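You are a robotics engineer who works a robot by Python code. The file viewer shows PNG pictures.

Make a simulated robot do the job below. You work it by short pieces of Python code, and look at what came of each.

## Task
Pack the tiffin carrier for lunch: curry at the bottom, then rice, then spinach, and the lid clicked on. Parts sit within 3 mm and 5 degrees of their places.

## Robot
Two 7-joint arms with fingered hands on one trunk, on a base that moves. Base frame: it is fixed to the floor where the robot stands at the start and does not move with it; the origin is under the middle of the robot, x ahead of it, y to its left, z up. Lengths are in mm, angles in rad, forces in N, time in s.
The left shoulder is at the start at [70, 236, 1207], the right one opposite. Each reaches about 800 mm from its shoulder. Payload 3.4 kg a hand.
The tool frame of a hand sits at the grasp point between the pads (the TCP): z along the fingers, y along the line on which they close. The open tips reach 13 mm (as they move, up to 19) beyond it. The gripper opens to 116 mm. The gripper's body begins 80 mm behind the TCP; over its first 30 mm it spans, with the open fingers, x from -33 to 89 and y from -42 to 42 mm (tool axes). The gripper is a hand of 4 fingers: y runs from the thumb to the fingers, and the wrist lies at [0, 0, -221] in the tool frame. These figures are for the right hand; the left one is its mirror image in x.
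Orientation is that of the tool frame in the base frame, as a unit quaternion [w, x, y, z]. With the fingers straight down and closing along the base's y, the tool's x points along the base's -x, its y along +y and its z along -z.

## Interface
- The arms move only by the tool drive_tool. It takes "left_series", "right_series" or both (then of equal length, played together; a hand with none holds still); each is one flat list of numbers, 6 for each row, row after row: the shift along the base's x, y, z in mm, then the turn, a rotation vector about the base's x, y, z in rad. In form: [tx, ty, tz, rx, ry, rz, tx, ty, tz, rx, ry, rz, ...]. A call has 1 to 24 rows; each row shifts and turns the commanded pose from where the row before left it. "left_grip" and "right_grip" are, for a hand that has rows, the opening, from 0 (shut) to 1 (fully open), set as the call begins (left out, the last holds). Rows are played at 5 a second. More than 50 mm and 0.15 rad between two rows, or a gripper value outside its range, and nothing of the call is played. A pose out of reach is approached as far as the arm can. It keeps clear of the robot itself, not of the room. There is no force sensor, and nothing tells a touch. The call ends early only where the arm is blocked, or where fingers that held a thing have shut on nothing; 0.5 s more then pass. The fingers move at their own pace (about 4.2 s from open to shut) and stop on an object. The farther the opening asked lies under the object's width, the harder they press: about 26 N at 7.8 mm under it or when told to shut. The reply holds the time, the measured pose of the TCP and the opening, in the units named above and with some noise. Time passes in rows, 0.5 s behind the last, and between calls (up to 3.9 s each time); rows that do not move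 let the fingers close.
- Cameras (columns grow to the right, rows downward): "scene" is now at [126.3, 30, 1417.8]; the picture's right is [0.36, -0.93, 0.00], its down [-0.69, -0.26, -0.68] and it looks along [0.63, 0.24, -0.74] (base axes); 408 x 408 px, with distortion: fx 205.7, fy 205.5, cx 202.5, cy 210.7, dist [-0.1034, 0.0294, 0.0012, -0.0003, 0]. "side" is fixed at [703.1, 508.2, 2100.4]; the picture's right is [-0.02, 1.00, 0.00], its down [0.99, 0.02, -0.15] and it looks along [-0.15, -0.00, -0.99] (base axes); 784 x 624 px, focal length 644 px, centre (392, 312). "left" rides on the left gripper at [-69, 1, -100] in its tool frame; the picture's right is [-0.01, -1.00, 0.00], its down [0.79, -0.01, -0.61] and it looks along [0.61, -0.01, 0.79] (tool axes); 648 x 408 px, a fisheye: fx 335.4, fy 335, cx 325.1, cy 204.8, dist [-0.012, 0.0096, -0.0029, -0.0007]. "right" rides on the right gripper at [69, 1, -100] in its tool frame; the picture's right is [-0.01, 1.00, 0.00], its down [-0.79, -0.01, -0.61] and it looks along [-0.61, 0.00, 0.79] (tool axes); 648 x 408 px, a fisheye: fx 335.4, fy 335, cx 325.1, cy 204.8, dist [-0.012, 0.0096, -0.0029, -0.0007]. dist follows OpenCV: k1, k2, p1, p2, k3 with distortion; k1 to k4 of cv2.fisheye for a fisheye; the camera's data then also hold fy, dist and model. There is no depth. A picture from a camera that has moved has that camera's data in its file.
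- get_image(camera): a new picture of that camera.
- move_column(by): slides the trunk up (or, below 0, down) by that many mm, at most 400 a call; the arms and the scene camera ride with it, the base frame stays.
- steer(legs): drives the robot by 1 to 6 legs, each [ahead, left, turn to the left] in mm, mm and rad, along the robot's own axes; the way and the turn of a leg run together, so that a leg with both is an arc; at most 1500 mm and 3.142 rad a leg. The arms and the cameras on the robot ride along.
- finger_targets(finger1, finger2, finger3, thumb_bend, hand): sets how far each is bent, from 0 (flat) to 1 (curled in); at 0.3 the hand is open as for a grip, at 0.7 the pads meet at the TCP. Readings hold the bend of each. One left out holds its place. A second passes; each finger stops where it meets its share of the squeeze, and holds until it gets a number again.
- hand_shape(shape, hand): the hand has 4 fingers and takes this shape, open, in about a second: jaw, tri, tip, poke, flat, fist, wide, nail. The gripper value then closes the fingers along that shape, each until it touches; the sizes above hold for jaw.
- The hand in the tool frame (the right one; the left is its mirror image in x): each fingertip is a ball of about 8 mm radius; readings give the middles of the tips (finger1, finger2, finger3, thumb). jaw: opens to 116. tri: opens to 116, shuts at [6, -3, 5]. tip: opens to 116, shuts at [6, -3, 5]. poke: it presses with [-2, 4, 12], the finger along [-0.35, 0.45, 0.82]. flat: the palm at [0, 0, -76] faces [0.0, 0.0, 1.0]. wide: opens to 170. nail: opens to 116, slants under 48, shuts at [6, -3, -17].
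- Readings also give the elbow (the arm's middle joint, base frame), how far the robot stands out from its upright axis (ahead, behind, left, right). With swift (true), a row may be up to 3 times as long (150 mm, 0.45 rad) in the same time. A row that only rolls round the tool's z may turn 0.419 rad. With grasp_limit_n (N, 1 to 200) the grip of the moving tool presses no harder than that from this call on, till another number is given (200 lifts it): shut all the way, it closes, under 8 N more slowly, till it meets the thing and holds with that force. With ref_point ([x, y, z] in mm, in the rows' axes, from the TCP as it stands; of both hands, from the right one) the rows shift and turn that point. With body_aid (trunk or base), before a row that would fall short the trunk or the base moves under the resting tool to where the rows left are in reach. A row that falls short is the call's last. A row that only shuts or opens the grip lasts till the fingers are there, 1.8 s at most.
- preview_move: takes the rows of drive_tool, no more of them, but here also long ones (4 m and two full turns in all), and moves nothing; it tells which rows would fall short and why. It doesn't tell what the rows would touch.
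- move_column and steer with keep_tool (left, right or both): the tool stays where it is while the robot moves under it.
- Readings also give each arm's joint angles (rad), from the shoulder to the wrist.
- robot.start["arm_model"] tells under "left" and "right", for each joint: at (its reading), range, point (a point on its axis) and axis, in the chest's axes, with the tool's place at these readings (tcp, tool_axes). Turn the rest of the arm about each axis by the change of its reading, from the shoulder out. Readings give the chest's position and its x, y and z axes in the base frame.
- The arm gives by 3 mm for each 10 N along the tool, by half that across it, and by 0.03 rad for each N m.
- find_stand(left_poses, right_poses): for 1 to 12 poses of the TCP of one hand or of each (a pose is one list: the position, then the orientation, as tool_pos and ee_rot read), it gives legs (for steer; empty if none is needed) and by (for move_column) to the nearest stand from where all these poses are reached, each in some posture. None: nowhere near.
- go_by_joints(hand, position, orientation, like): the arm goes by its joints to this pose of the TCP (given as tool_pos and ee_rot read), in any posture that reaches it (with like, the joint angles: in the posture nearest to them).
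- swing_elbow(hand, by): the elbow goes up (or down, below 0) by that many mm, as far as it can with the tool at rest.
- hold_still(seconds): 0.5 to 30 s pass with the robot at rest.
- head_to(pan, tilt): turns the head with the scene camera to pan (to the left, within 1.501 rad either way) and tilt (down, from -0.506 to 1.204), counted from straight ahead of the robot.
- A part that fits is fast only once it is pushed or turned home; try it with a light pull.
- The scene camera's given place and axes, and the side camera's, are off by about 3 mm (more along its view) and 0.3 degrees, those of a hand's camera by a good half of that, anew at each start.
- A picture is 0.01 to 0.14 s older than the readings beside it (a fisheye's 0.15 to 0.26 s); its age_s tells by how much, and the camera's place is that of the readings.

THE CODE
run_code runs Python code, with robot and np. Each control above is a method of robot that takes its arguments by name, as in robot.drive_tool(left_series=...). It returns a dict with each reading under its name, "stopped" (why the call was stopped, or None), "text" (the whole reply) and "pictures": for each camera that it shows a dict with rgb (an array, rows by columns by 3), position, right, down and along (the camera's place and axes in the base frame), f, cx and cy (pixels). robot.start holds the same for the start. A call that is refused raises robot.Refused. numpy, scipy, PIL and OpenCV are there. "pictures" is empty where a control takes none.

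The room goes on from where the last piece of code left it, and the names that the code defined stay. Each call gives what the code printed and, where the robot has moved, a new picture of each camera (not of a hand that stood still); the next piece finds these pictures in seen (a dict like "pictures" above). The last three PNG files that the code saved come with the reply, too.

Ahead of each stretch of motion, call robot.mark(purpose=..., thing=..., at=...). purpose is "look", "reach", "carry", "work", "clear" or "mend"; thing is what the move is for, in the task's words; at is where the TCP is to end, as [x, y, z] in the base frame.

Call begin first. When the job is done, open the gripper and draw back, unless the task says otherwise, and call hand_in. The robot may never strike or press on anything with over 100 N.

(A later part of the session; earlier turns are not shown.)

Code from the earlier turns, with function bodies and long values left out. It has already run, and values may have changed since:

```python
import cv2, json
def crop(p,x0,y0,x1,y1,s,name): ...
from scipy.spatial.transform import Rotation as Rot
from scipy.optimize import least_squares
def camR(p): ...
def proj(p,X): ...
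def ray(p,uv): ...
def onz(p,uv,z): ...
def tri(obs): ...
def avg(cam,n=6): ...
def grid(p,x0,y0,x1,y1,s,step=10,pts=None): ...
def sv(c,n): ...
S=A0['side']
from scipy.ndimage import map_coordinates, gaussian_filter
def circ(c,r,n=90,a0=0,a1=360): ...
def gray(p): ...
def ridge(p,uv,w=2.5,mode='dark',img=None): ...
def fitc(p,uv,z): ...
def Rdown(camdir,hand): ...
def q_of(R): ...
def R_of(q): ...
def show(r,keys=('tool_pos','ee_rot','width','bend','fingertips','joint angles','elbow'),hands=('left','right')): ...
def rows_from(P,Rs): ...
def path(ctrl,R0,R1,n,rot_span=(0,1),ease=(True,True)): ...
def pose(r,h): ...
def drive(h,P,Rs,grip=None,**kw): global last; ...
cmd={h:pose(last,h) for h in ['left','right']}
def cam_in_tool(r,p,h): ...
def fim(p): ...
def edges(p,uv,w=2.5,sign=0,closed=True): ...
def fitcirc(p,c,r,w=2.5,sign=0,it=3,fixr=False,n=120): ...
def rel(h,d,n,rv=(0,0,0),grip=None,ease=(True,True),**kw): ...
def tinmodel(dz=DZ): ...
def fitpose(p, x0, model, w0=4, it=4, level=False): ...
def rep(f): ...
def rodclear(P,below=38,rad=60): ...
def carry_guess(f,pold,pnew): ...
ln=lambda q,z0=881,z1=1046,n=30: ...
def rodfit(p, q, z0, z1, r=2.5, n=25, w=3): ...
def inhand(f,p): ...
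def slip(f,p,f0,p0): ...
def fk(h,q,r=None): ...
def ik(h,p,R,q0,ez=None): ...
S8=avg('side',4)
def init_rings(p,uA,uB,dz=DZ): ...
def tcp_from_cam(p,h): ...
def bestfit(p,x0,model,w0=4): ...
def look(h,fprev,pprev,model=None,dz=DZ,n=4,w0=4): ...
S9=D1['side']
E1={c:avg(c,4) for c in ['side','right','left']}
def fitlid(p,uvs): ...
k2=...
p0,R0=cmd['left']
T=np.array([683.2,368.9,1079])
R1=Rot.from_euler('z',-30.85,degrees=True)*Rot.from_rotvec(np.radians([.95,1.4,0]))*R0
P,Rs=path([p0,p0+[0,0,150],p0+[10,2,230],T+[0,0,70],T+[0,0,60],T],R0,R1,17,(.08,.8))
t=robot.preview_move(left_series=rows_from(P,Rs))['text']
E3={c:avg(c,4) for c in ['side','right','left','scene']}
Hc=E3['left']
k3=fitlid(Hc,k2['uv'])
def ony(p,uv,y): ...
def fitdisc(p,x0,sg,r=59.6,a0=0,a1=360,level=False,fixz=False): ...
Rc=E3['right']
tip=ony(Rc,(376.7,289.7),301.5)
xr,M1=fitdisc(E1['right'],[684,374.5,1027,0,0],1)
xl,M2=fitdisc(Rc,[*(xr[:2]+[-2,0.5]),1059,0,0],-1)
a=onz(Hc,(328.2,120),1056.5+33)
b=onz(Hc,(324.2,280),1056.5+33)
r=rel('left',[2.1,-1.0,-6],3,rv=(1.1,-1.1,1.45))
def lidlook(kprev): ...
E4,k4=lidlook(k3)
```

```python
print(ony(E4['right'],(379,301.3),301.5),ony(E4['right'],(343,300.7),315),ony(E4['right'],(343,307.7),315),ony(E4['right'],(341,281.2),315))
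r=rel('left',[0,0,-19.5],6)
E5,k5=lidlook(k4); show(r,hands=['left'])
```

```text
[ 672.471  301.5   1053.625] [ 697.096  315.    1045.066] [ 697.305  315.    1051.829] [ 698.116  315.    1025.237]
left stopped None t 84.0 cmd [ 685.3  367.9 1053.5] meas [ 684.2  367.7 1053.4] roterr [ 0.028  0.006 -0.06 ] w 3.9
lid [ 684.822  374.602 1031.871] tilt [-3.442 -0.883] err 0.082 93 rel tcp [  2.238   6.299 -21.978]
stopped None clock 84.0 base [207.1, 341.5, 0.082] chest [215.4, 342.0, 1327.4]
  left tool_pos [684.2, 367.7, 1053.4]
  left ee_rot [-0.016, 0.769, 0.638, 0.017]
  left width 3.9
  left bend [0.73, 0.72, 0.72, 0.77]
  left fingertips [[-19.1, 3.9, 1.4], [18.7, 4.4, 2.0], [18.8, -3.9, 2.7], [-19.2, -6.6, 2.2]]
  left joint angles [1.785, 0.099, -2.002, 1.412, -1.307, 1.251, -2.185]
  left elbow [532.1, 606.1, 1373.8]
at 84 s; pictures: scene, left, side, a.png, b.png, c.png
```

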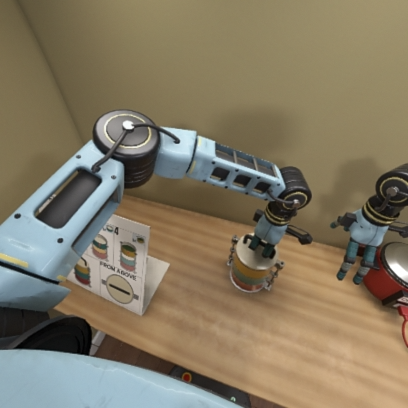

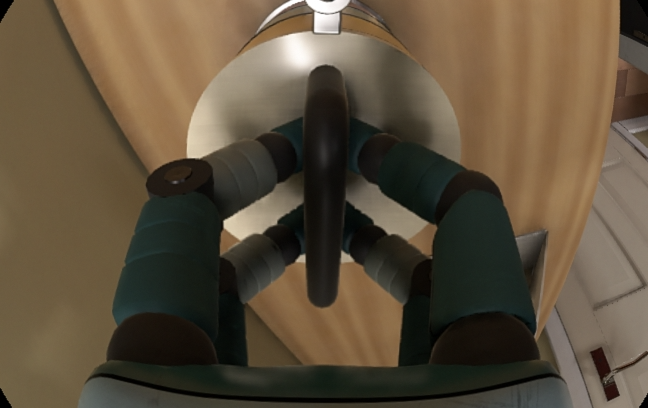

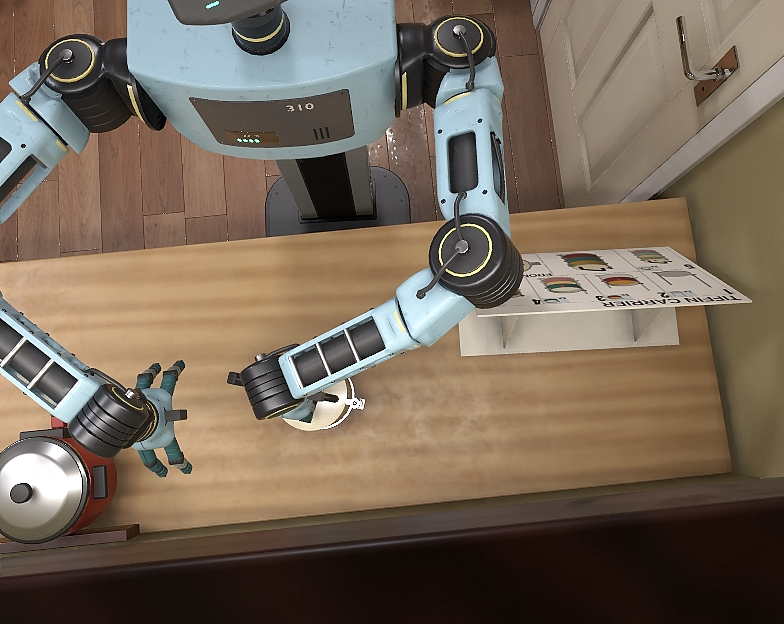

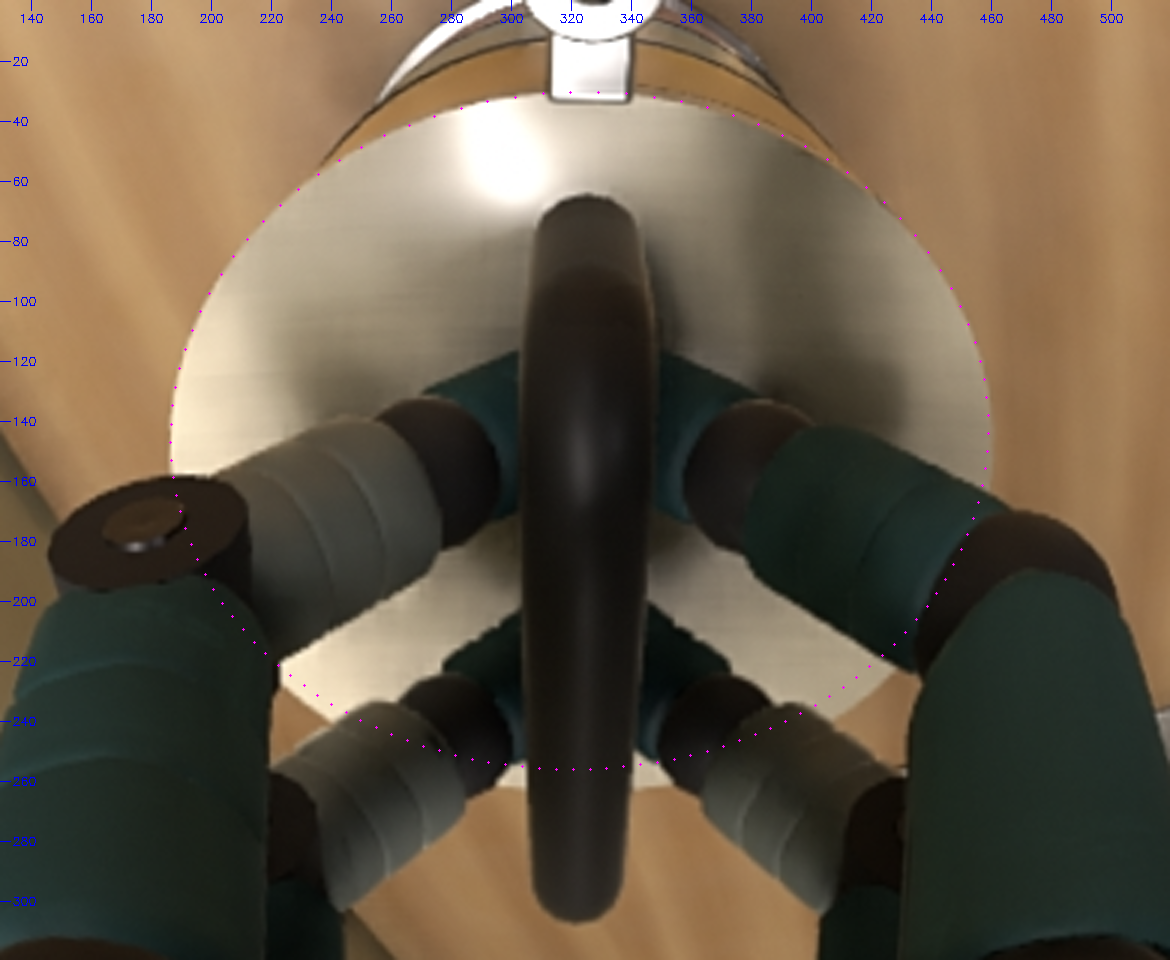

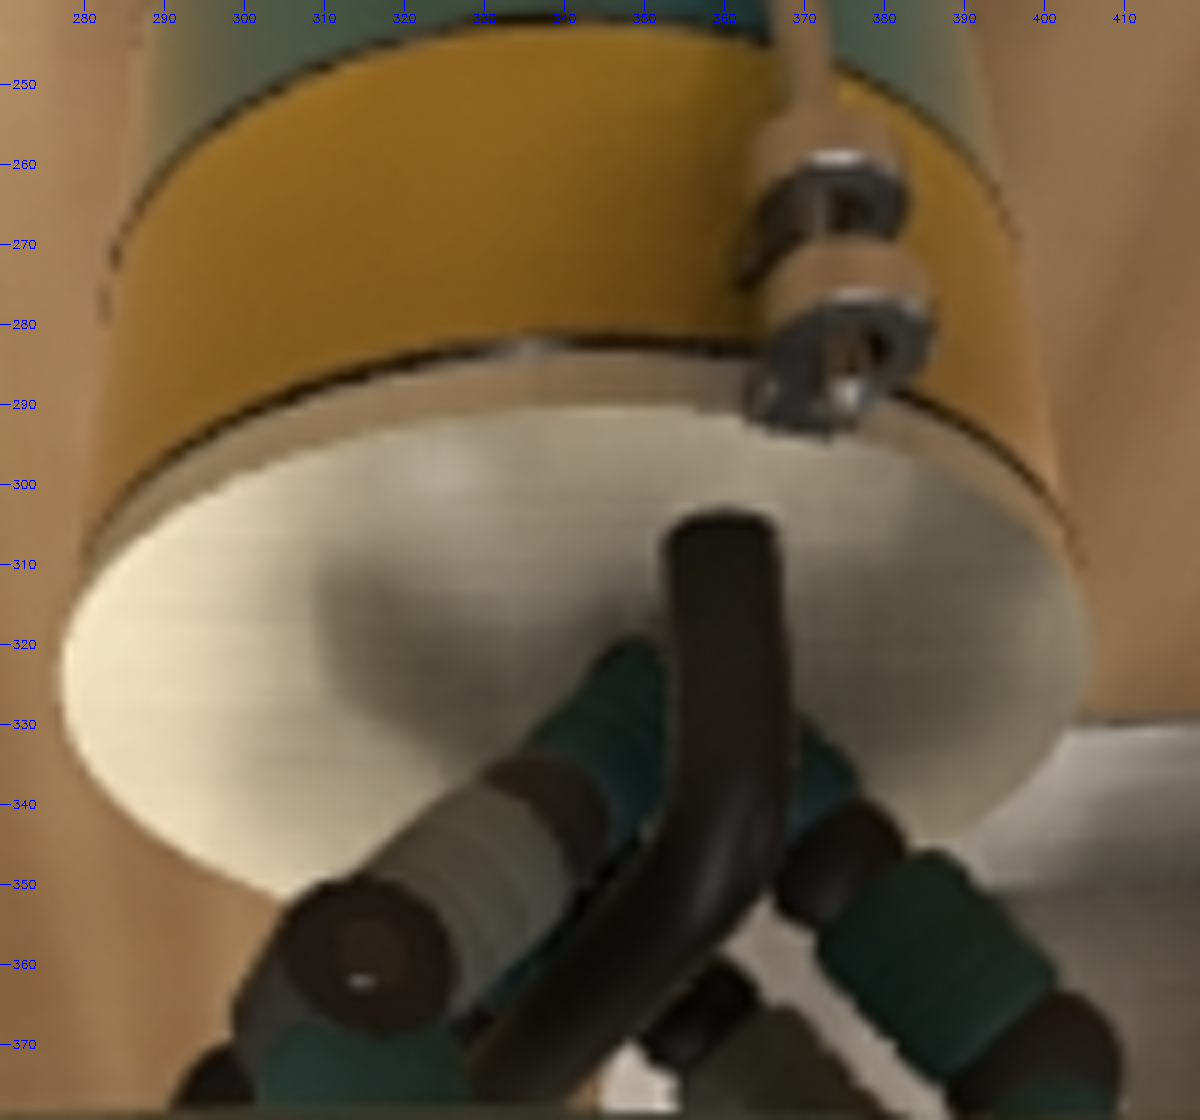

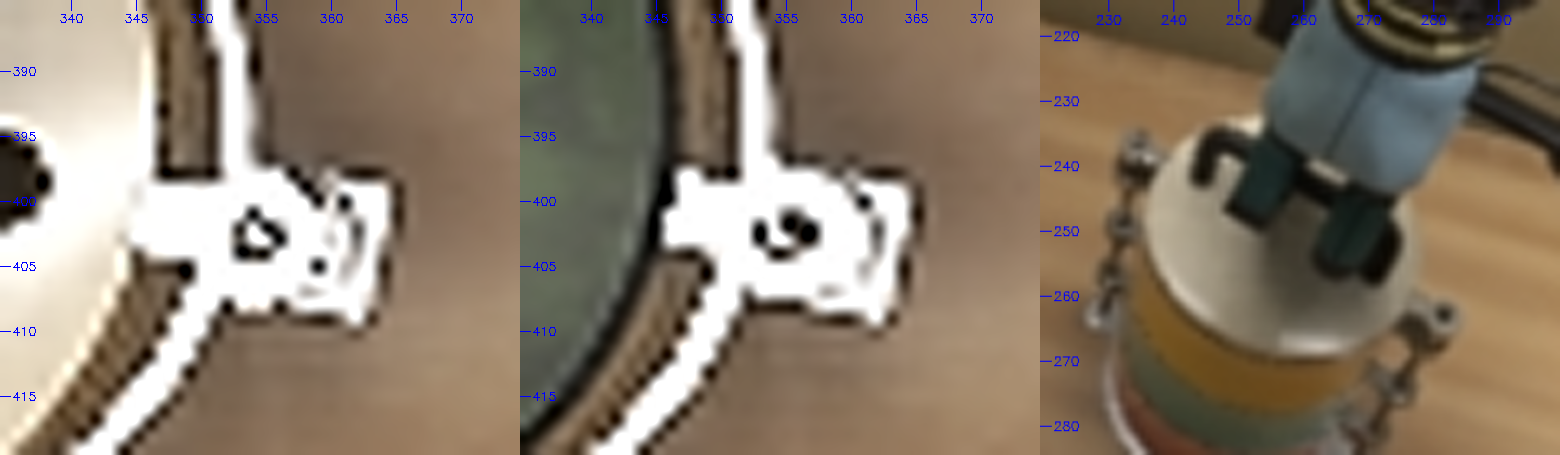

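```python
def seam(p,us=(305,320,350,358)):
    g=gray(p); out=[]
    for u in us:
        v=np.arange(235,315,.1); col=map_coordinates(g,[v,np.full_like(v,u)],order=3,prefilter=False)
        lo=(v<262); v1=v[lo][col[lo].argmin()]
        m=(v>v1+33)&(v<v1+45); v2=v[m][col[m].argmin()]
        d=np.gradient(col); m2=(v>v2+4)&(v<v2+14); v3=v[m2][d[m2].argmax()]
        out.append((round(v1,1),round(v2-v1,1),round(v3-v1,1),round(col[m].min())))
    print('lower seam, lid seam, lid top, darkness',[tuple(float(x) for x in o) for o in out])
seam(E5['right'])
robot.mark(purpose='work',thing='lid',at=[685,368,1040])
r=rel('left',[0,0,-17],6)
E6={c:avg(c,4) for c in ['side','right','left','scene']}; seam(E6['right']); show(r,hands=['left'])
sv(np.hstack([grid(E6['right'],270,235,420,380,5),grid(E5['right'],270,235,420,380,5)]),'b.png')
```

```text
lower seam, lid seam, lid top, darkness [(250.0, 39.3, 47.3, 38.0), (243.7, 41.1, 49.6, 32.0), (241.5, 40.7, 48.8, 28.0), (242.1, 40.7, 49.3, 26.0)]
left stopped None t 85.8 cmd [ 685.3  367.9 1036.5] meas [ 683.9  368.8 1044.8] roterr [-0.868  0.017 -0.458] w 8.7
lower seam, lid seam, lid top, darkness [(248.0, 37.6, 45.3, 84.0), (242.5, 39.8, 46.9, 73.0), (240.1, 39.8, 47.4, 60.0), (238.6, 42.1, 49.9, 33.0)]
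stopped None clock 85.8 base [207.1, 341.5, 0.082] chest [212.2, 342.0, 1327.0]
  left tool_pos [683.9, 368.8, 1044.8]
  left ee_rot [-0.01, 0.772, 0.636, 0.012]
  left width 8.7
  left bend [0.73, 0.72, 0.72, 0.68]
  left fingertips [[-18.7, 3.2, 0.7], [18.7, 4.4, 2.0], [17.8, -4.9, 1.5], [-18.4, -5.3, 1.5]]
  left joint angles [1.763, 0.103, -2.005, 1.4, -1.316, 1.232, -2.201]
  left elbow [532.3, 607.6, 1368.3]
at 86 s; pictures: scene, left, side, b.png
```

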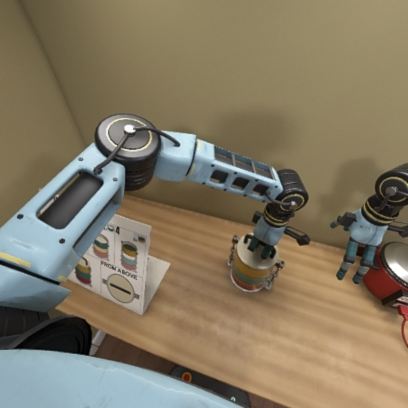

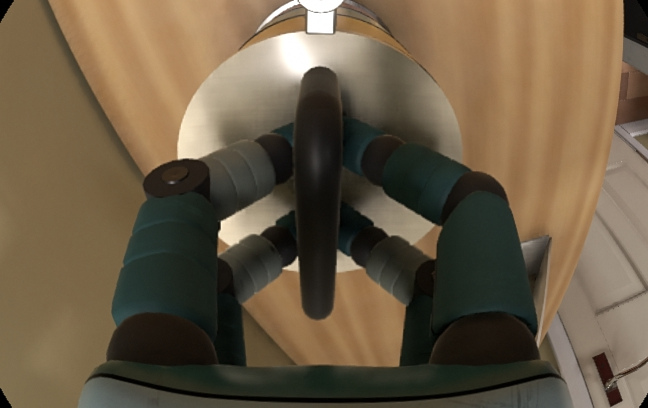

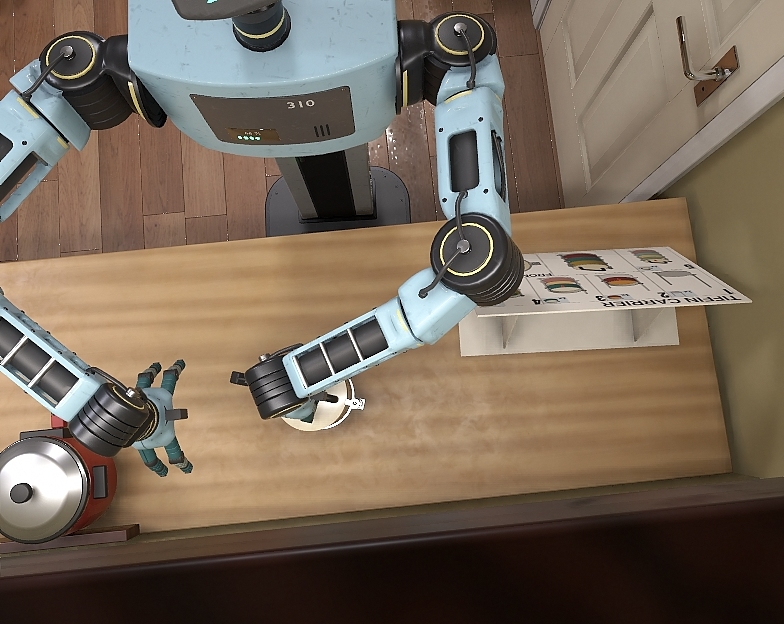

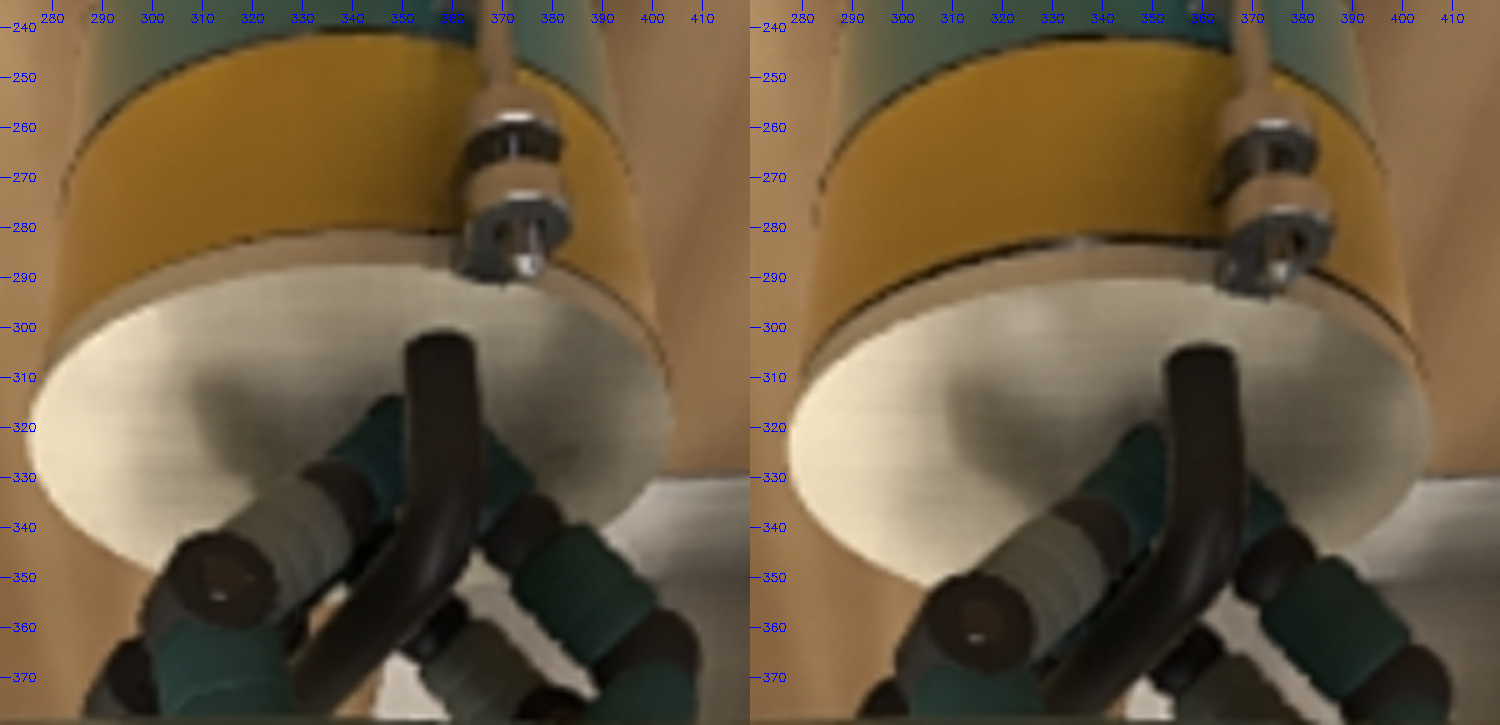

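```python
robot.mark(purpose='work',thing='lid',at=[685,368,1056.5])
r=rel('left',[0,0,20],6)
E7={c:avg(c,4) for c in ['side','right','left','scene']}; seam(E7['right']); show(r,hands=['left'])
k7=fitlid(E7['left'],k4['uv'])
sv(np.hstack([grid(E7['right'],270,160,420,380,5),grid(E6['right'],270,160,420,380,5)]),'b.png')
sv(grid(E7['left'],130,0,520,320,3,20,pts=proj(E7['left'],k7['M'])),'a.png')
```

```text
left stopped None t 88.2 cmd [ 685.3  367.9 1056.5] meas [ 686.   367.1 1054.5] roterr [ 0.026  0.008 -0.133] w 4.7
lower seam, lid seam, lid top, darkness [(250.7, 38.5, 46.1, 63.0), (244.8, 39.7, 47.0, 62.0), (241.7, 40.5, 48.5, 37.0), (241.7, 40.4, 48.5, 38.0)]
stopped None clock 88.2 base [207.1, 341.5, 0.082] chest [216.6, 342.1, 1326.5]
  left tool_pos [686.0, 367.1, 1054.5]
  left ee_rot [-0.016, 0.77, 0.638, 0.017]
  left width 4.7
  left bend [0.73, 0.73, 0.72, 0.78]
  left fingertips [[-18.6, 2.9, 1.6], [19.5, 3.1, 1.8], [19.3, -4.1, 1.7], [-19.3, -5.4, 0.5]]
  left joint angles [1.787, 0.103, -1.993, 1.414, -1.309, 1.258, -2.185]
  left elbow [534.1, 608.6, 1375.6]
lid [ 686.737  376.967 1033.864] tilt [-0.253 -0.103] err 0.068 124 rel tcp [  2.076   6.536 -22.827]
at 88 s; pictures: scene, left, side, b.png, a.png
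```

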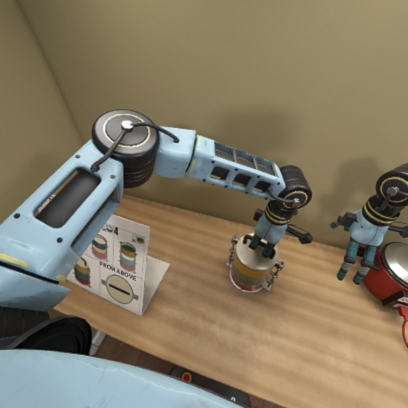

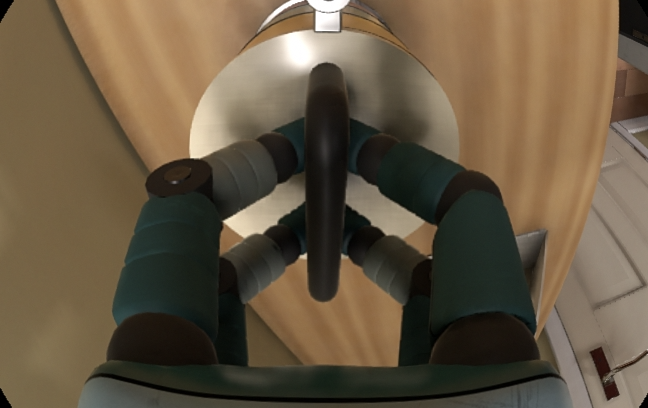

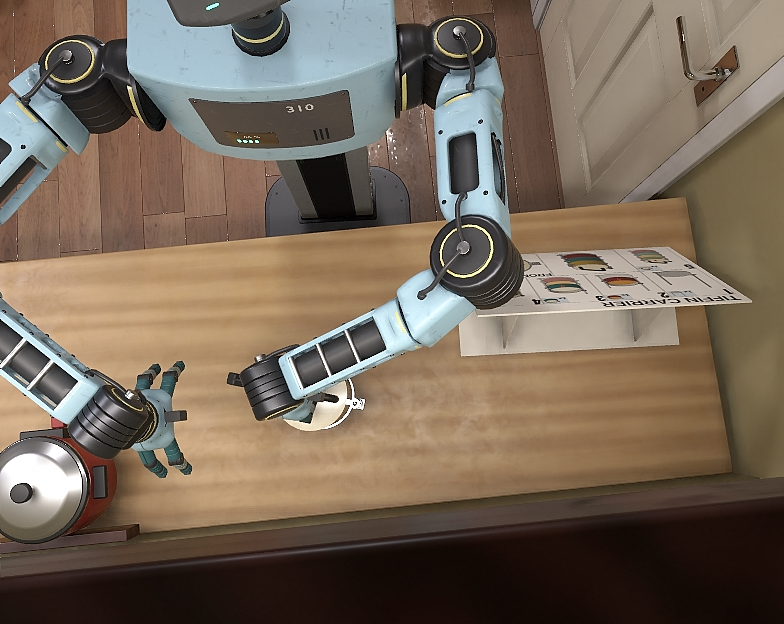

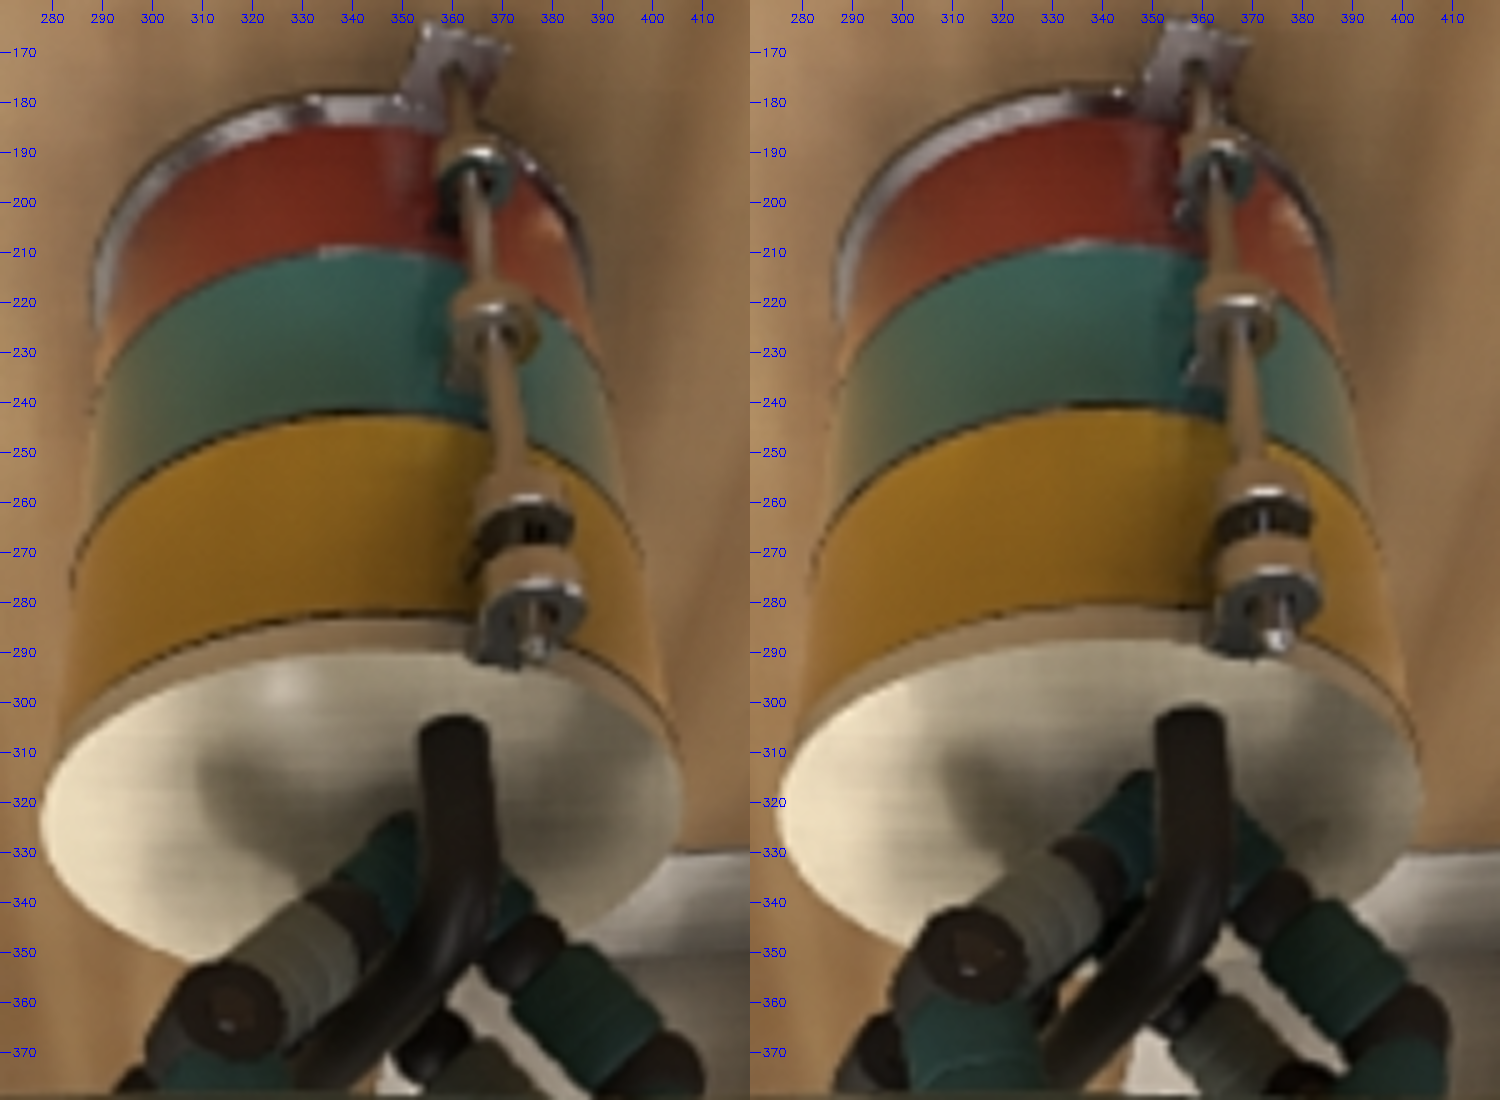

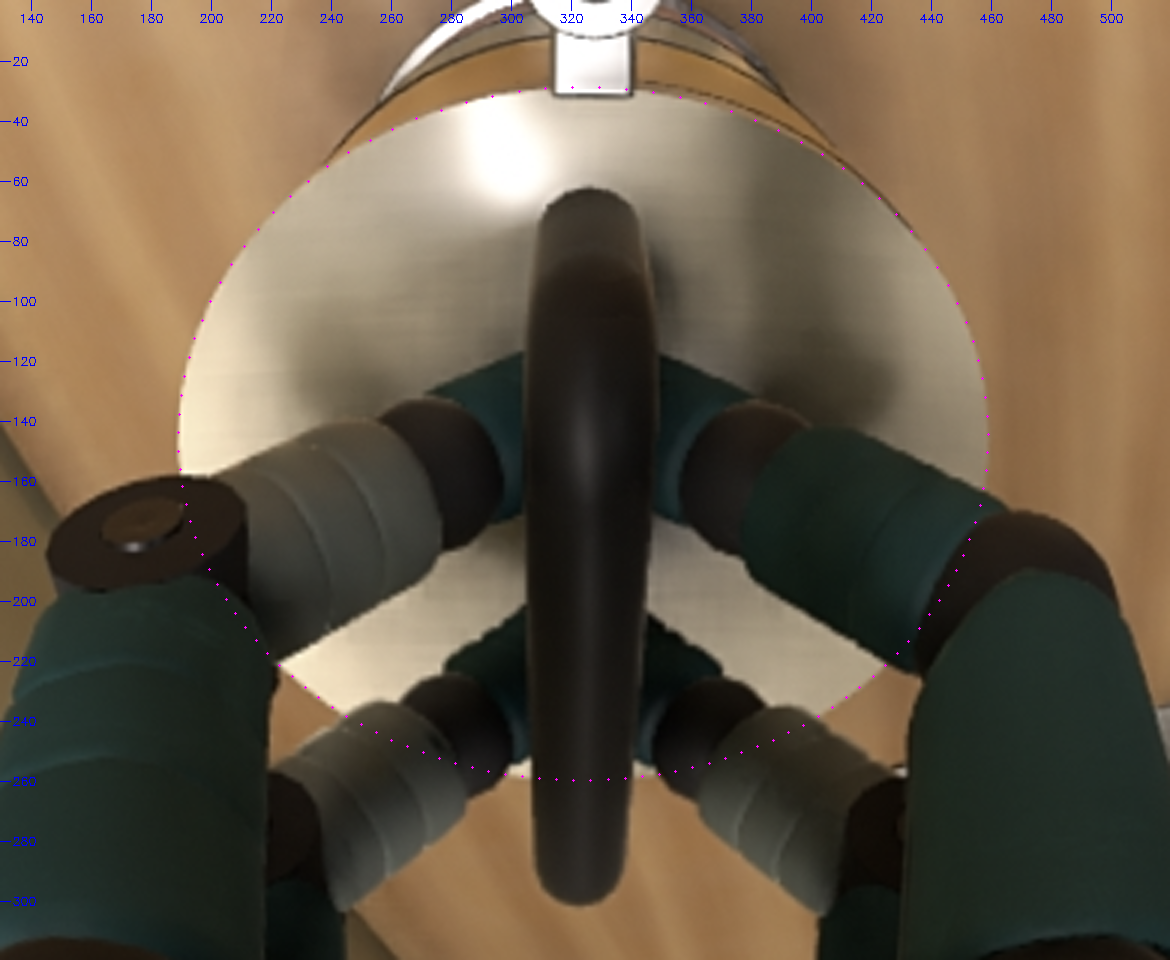

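```python
def shift(a,b,box):
    x0,y0,x1,y1=box; A=gray(a).astype(np.float32); B=gray(b).astype(np.float32)
    Tm=A[y0:y1,x0:x1]; m=cv2.matchTemplate(B[max(y0-25,0):y1+25,x0-10:x1+10],Tm,cv2.TM_CCOEFF_NORMED); _,_,_,l=cv2.minMaxLoc(m)
    W=np.float32([[1,0,x0-10+l[0]],[0,1,max(y0-25,0)+l[1]]])
    try: _,W=cv2.findTransformECC(Tm,B,W,cv2.MOTION_TRANSLATION,(3,100,1e-6),None,1)
    except Exception as e: pass
    return np.round(W[:,2]-[x0,y0],2)
boxes={'table':(120,20,200,120),'tableedge':(560,20,630,130),'plate':(283,172,348,205),'seam':(285,232,355,270),'lid':(345,294,372,312),'joint':(300,350,330,372)}
r=rel('left',[0,0,2.2],2)
E8={c:avg(c,4) for c in ['side','right','left','scene']}; seam(E8['right']); show(r,hands=['left'])
for nm,E in [('rest',E5),('press',E6),('pull2',E8)]:
    print(nm,{k:shift(E7['right'],E['right'],b).tolist() for k,b in boxes.items()})
k8=fitlid(E8['left'],k7['uv'])
sv(np.hstack([grid(E8['right'],270,160,420,380,5),grid(E7['right'],270,160,420,380,5)]),'b.png')
```

```text
left stopped None t 88.8 cmd [ 685.3  367.9 1058.7] meas [ 686.2  367.2 1054.9] roterr [-0.047  0.096 -0.131] w 4.9
lower seam, lid seam, lid top, darkness [(250.8, 38.6, 46.5, 69.0), (244.7, 40.4, 47.4, 58.0), (241.6, 40.6, 48.6, 34.0), (242.6, 39.5, 47.6, 37.0)]
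stopped None clock 88.8 base [207.1, 341.5, 0.082] chest [217.9, 341.1, 1328.0]
  left tool_pos [686.2, 367.2, 1054.9]
  left ee_rot [-0.016, 0.77, 0.638, 0.016]
  left width 4.9
  left bend [0.73, 0.73, 0.72, 0.78]
  left fingertips [[-18.6, 3.0, 0.9], [19.5, 3.1, 1.8], [19.3, -4.1, 1.7], [-19.3, -5.4, 0.5]]
  left joint angles [1.787, 0.105, -1.993, 1.417, -1.309, 1.26, -2.183]
  left elbow [530.4, 607.0, 1376.8]
rest {'table': [-0.75, -0.37], 'tableedge': [-0.36, -0.19], 'plate': [-1.74, 0.19], 'seam': [-1.21, -0.19], 'lid': [-0.39, 0.77], 'joint': [-0.3, -2.29]}
press {'table': [-1.07, -0.71], 'tableedge': [-0.9, -0.29], 'plate': [-7.56, 1.05], 'seam': [-1.8, -1.52], 'lid': [-2.62, -1.88], 'joint': [-0.91, -11.06]}
pull2 {'table': [0.01, -0.01], 'tableedge': [0.12, 0.04], 'plate': [0.04, 0.15], 'seam': [0.2, 0.09], 'lid': [0.24, 0.14], 'joint': [0.4, 0.46]}
lid [ 686.817  376.968 1033.948] tilt [-0.279 -0.087] err 0.066 124 rel tcp [  1.927   6.466 -23.113]
at 89 s; pictures: scene, side, b.png
```

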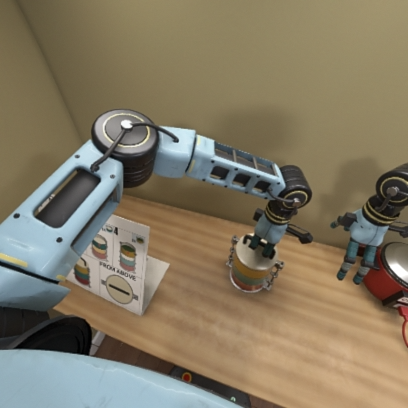

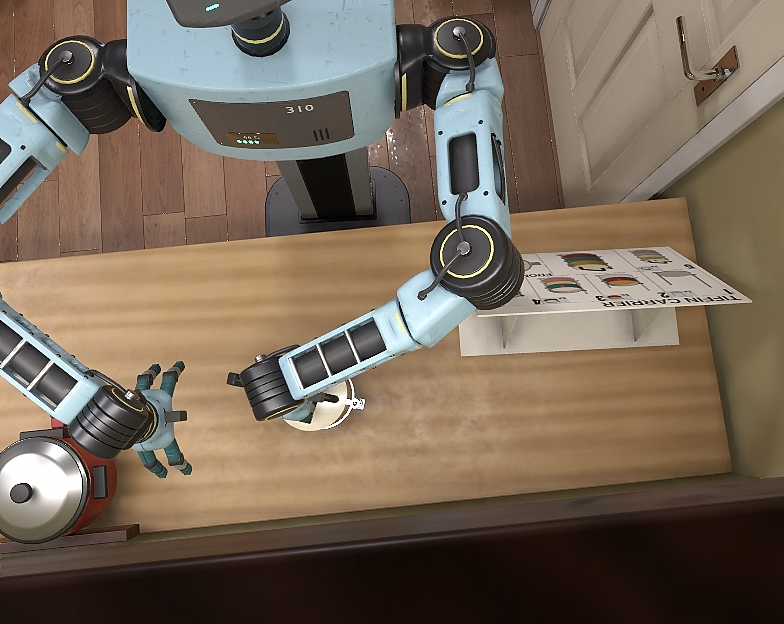

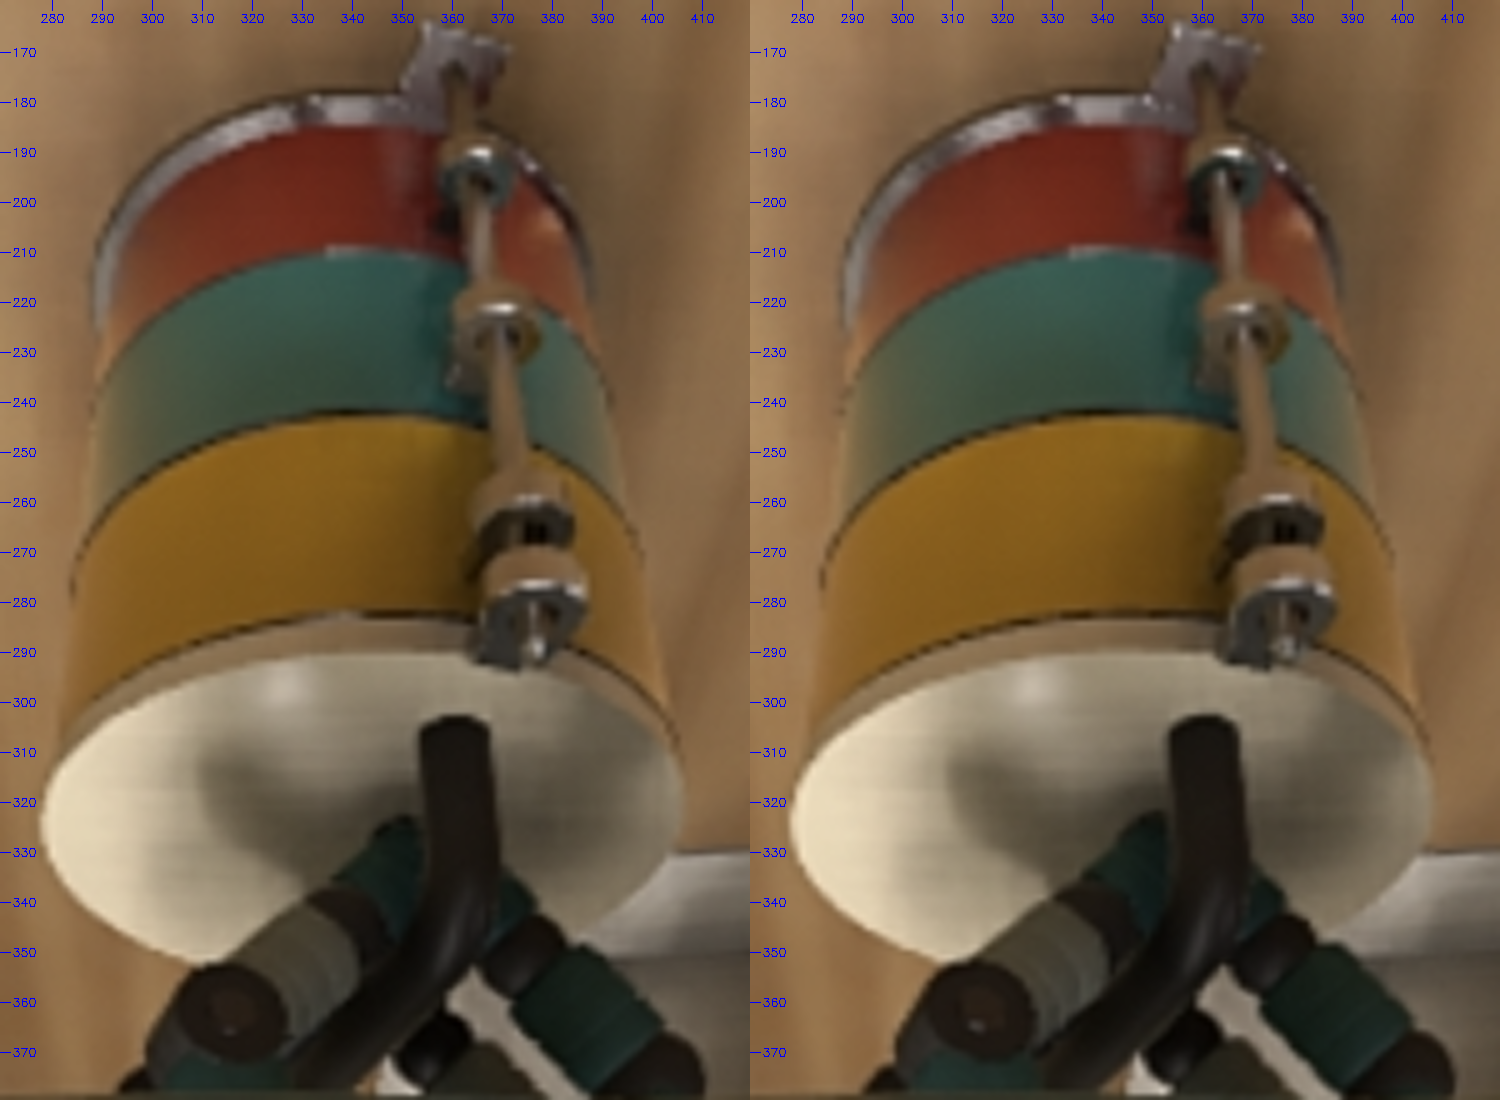

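```python
robot.mark(purpose='clear',thing='lid',at=[585,450,1190])
p,R=cmd['left']
r=drive('left',[p]+[p+[0,0,-4]]*6,[R]*7,grip=0.3)
if r['left_width']>38:
    p0,R0=cmd['left']; T=np.array([585,450,1190.])
    P,Rs=path([p0,p0+[0,0,70],p0+[0,0,110],T],R0,Rdown(-85,'left'),10,(.3,1))
    t=robot.preview_move(left_series=rows_from(P,Rs))['text']; print(t); assert 'every row' in t
    r=drive('left',P,Rs)
    E9={c:avg(c,5) for c in ['side','right','left','scene']}; seam(E9['right'])
    sv(np.hstack([grid(E9['right'],270,160,420,385,5),grid(E8['right'],270,160,420,385,5)]),'b.png')
    sv(np.hstack([grid(E9['side'],255,352,375,437,6),grid(S,255,352,375,437,6)]),'a.png')
    sv(grid(E9['scene'],215,215,305,300,10),'c.png')
    print('lid',fitcirc(E9['side'],[683.3,373.5,1033],59.6,sign=-1)[:3],'spinach',fitcirc(E1['side'],[683.3,373.5,1026],59.6,sign=1)[:3],'rice',fitcirc(S9,[683.3,373.5,978],59.6,1.5,sign=1)[:3],'curry',fitcirc(S8,[683.3,373.5,930],59.6,1.5,sign=1)[:3])
```

```text
left stopped None t 90.9 cmd [ 685.3  367.9 1054.7] meas [ 685.9  367.1 1054.7] roterr [ 0.1   -0.08  -0.135] w 51.0
every row is in reach
left fingertips at the last pose, as now bent (base frame): [[619.0, 434.0, 1185.0], [616.0, 472.0, 1185.0], [550.0, 466.0, 1186.0], [554.0, 428.0, 1186.0]]
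left stopped None t 93.6 cmd [ 585.  450. 1190.] meas [ 584.8  448.8 1189.2] roterr [-0.155 -0.169  0.106] w 51.1
lower seam, lid seam, lid top, darkness [(250.0, 38.0, 45.7, 70.0), (243.7, 40.2, 47.9, 51.0), (240.8, 40.1, 47.9, 53.0), (238.6, 43.3, 51.4, 35.0)]
lid (array([ 683.243,  373.131, 1033.   ]), np.float64(60.253978866977974), np.float64(0.16286779237609394)) spinach (array([ 682.343,  373.325, 1026.   ]), np.float64(59.872507750116284), np.float64(0.15329040361037727)) rice (array([682.561, 372.998, 978.   ]), np.float64(59.94303526019196), np.float64(0.1602392676844211)) curry (array([682.179, 372.836, 930.   ]), np.float64(60.07396786873185), np.float64(0.19209259329040052))
at 94 s; pictures: scene, left, side, b.png, a.png, c.png
```

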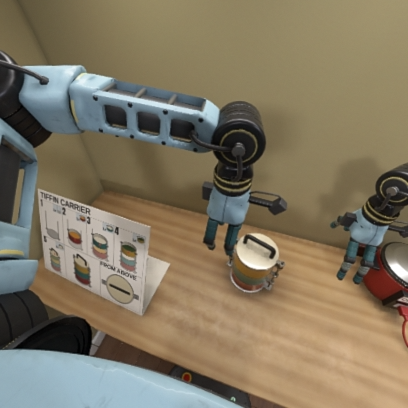

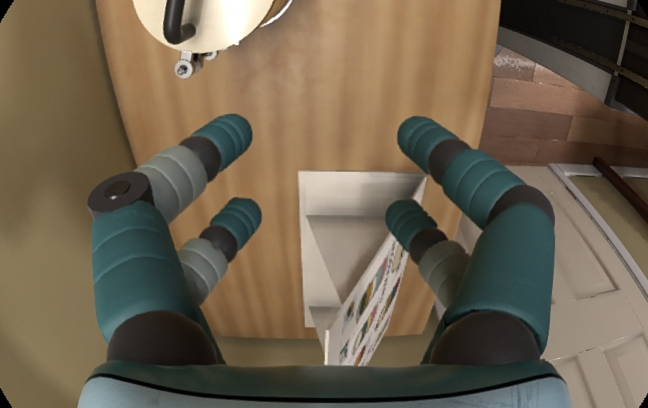

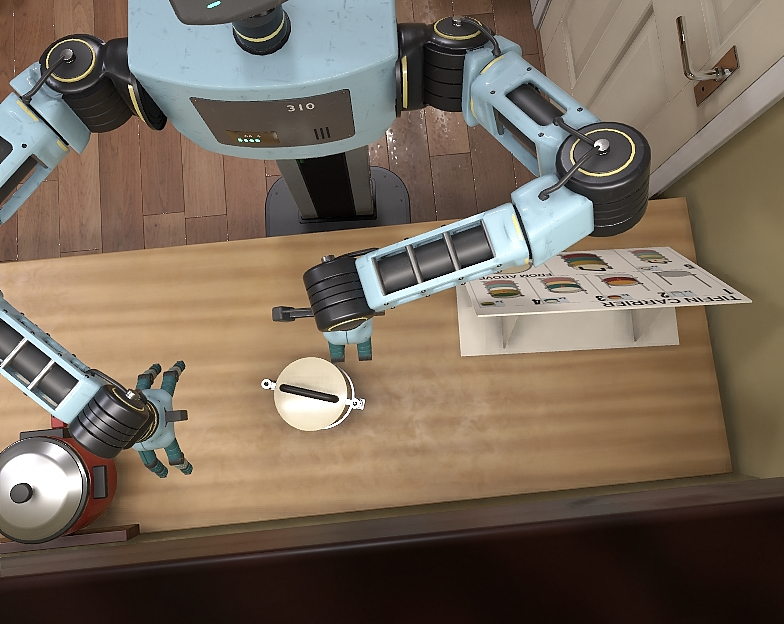

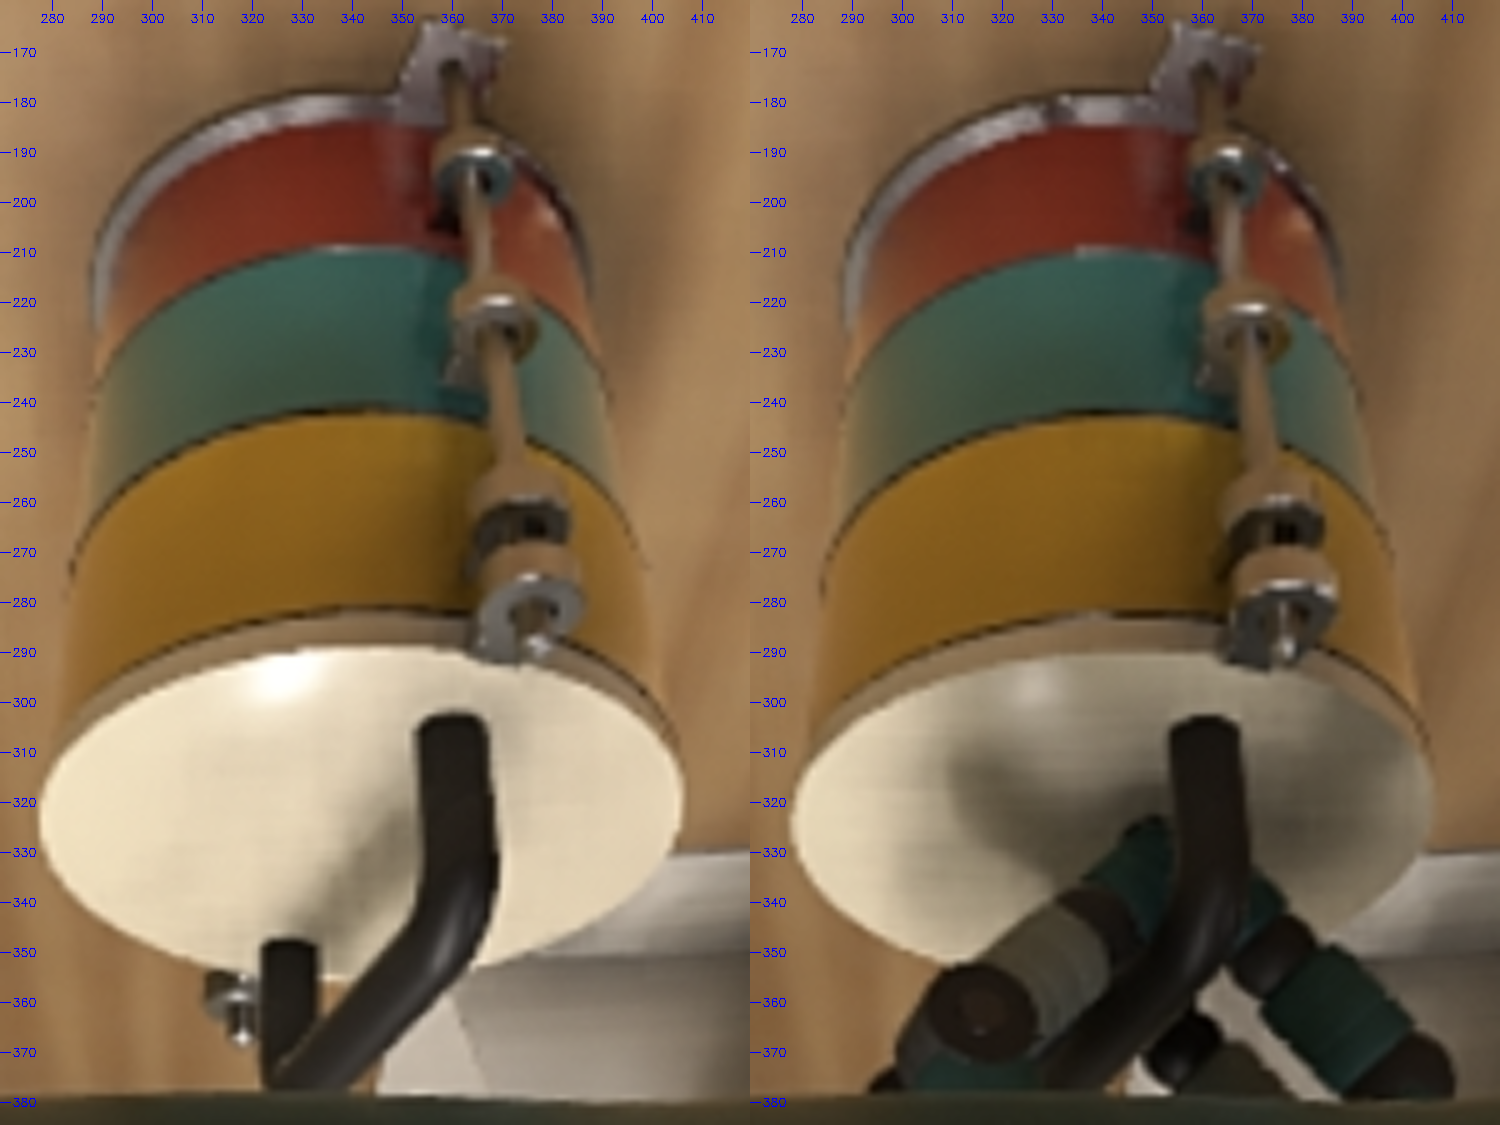

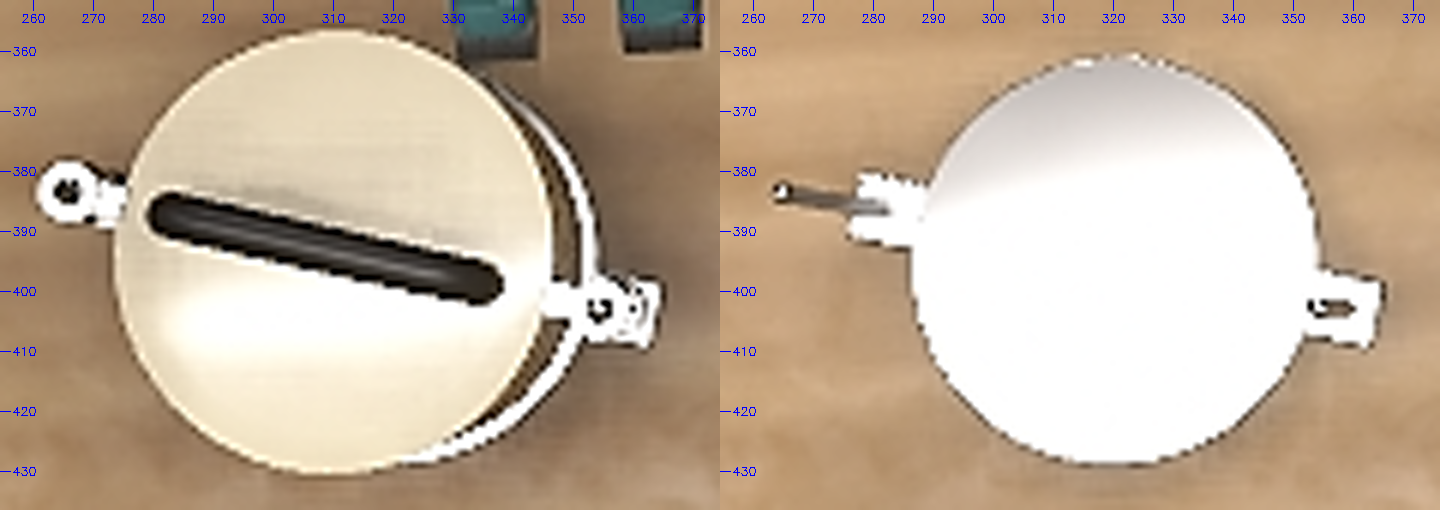

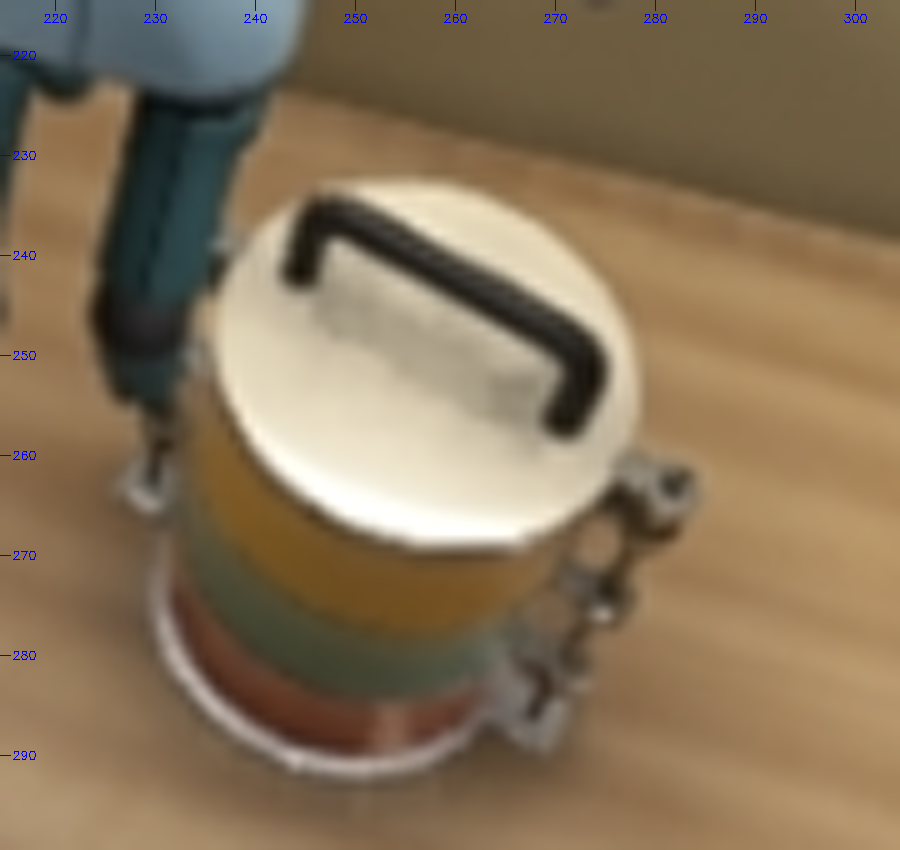

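Request:
hand_in()

```text
Handed in.
```

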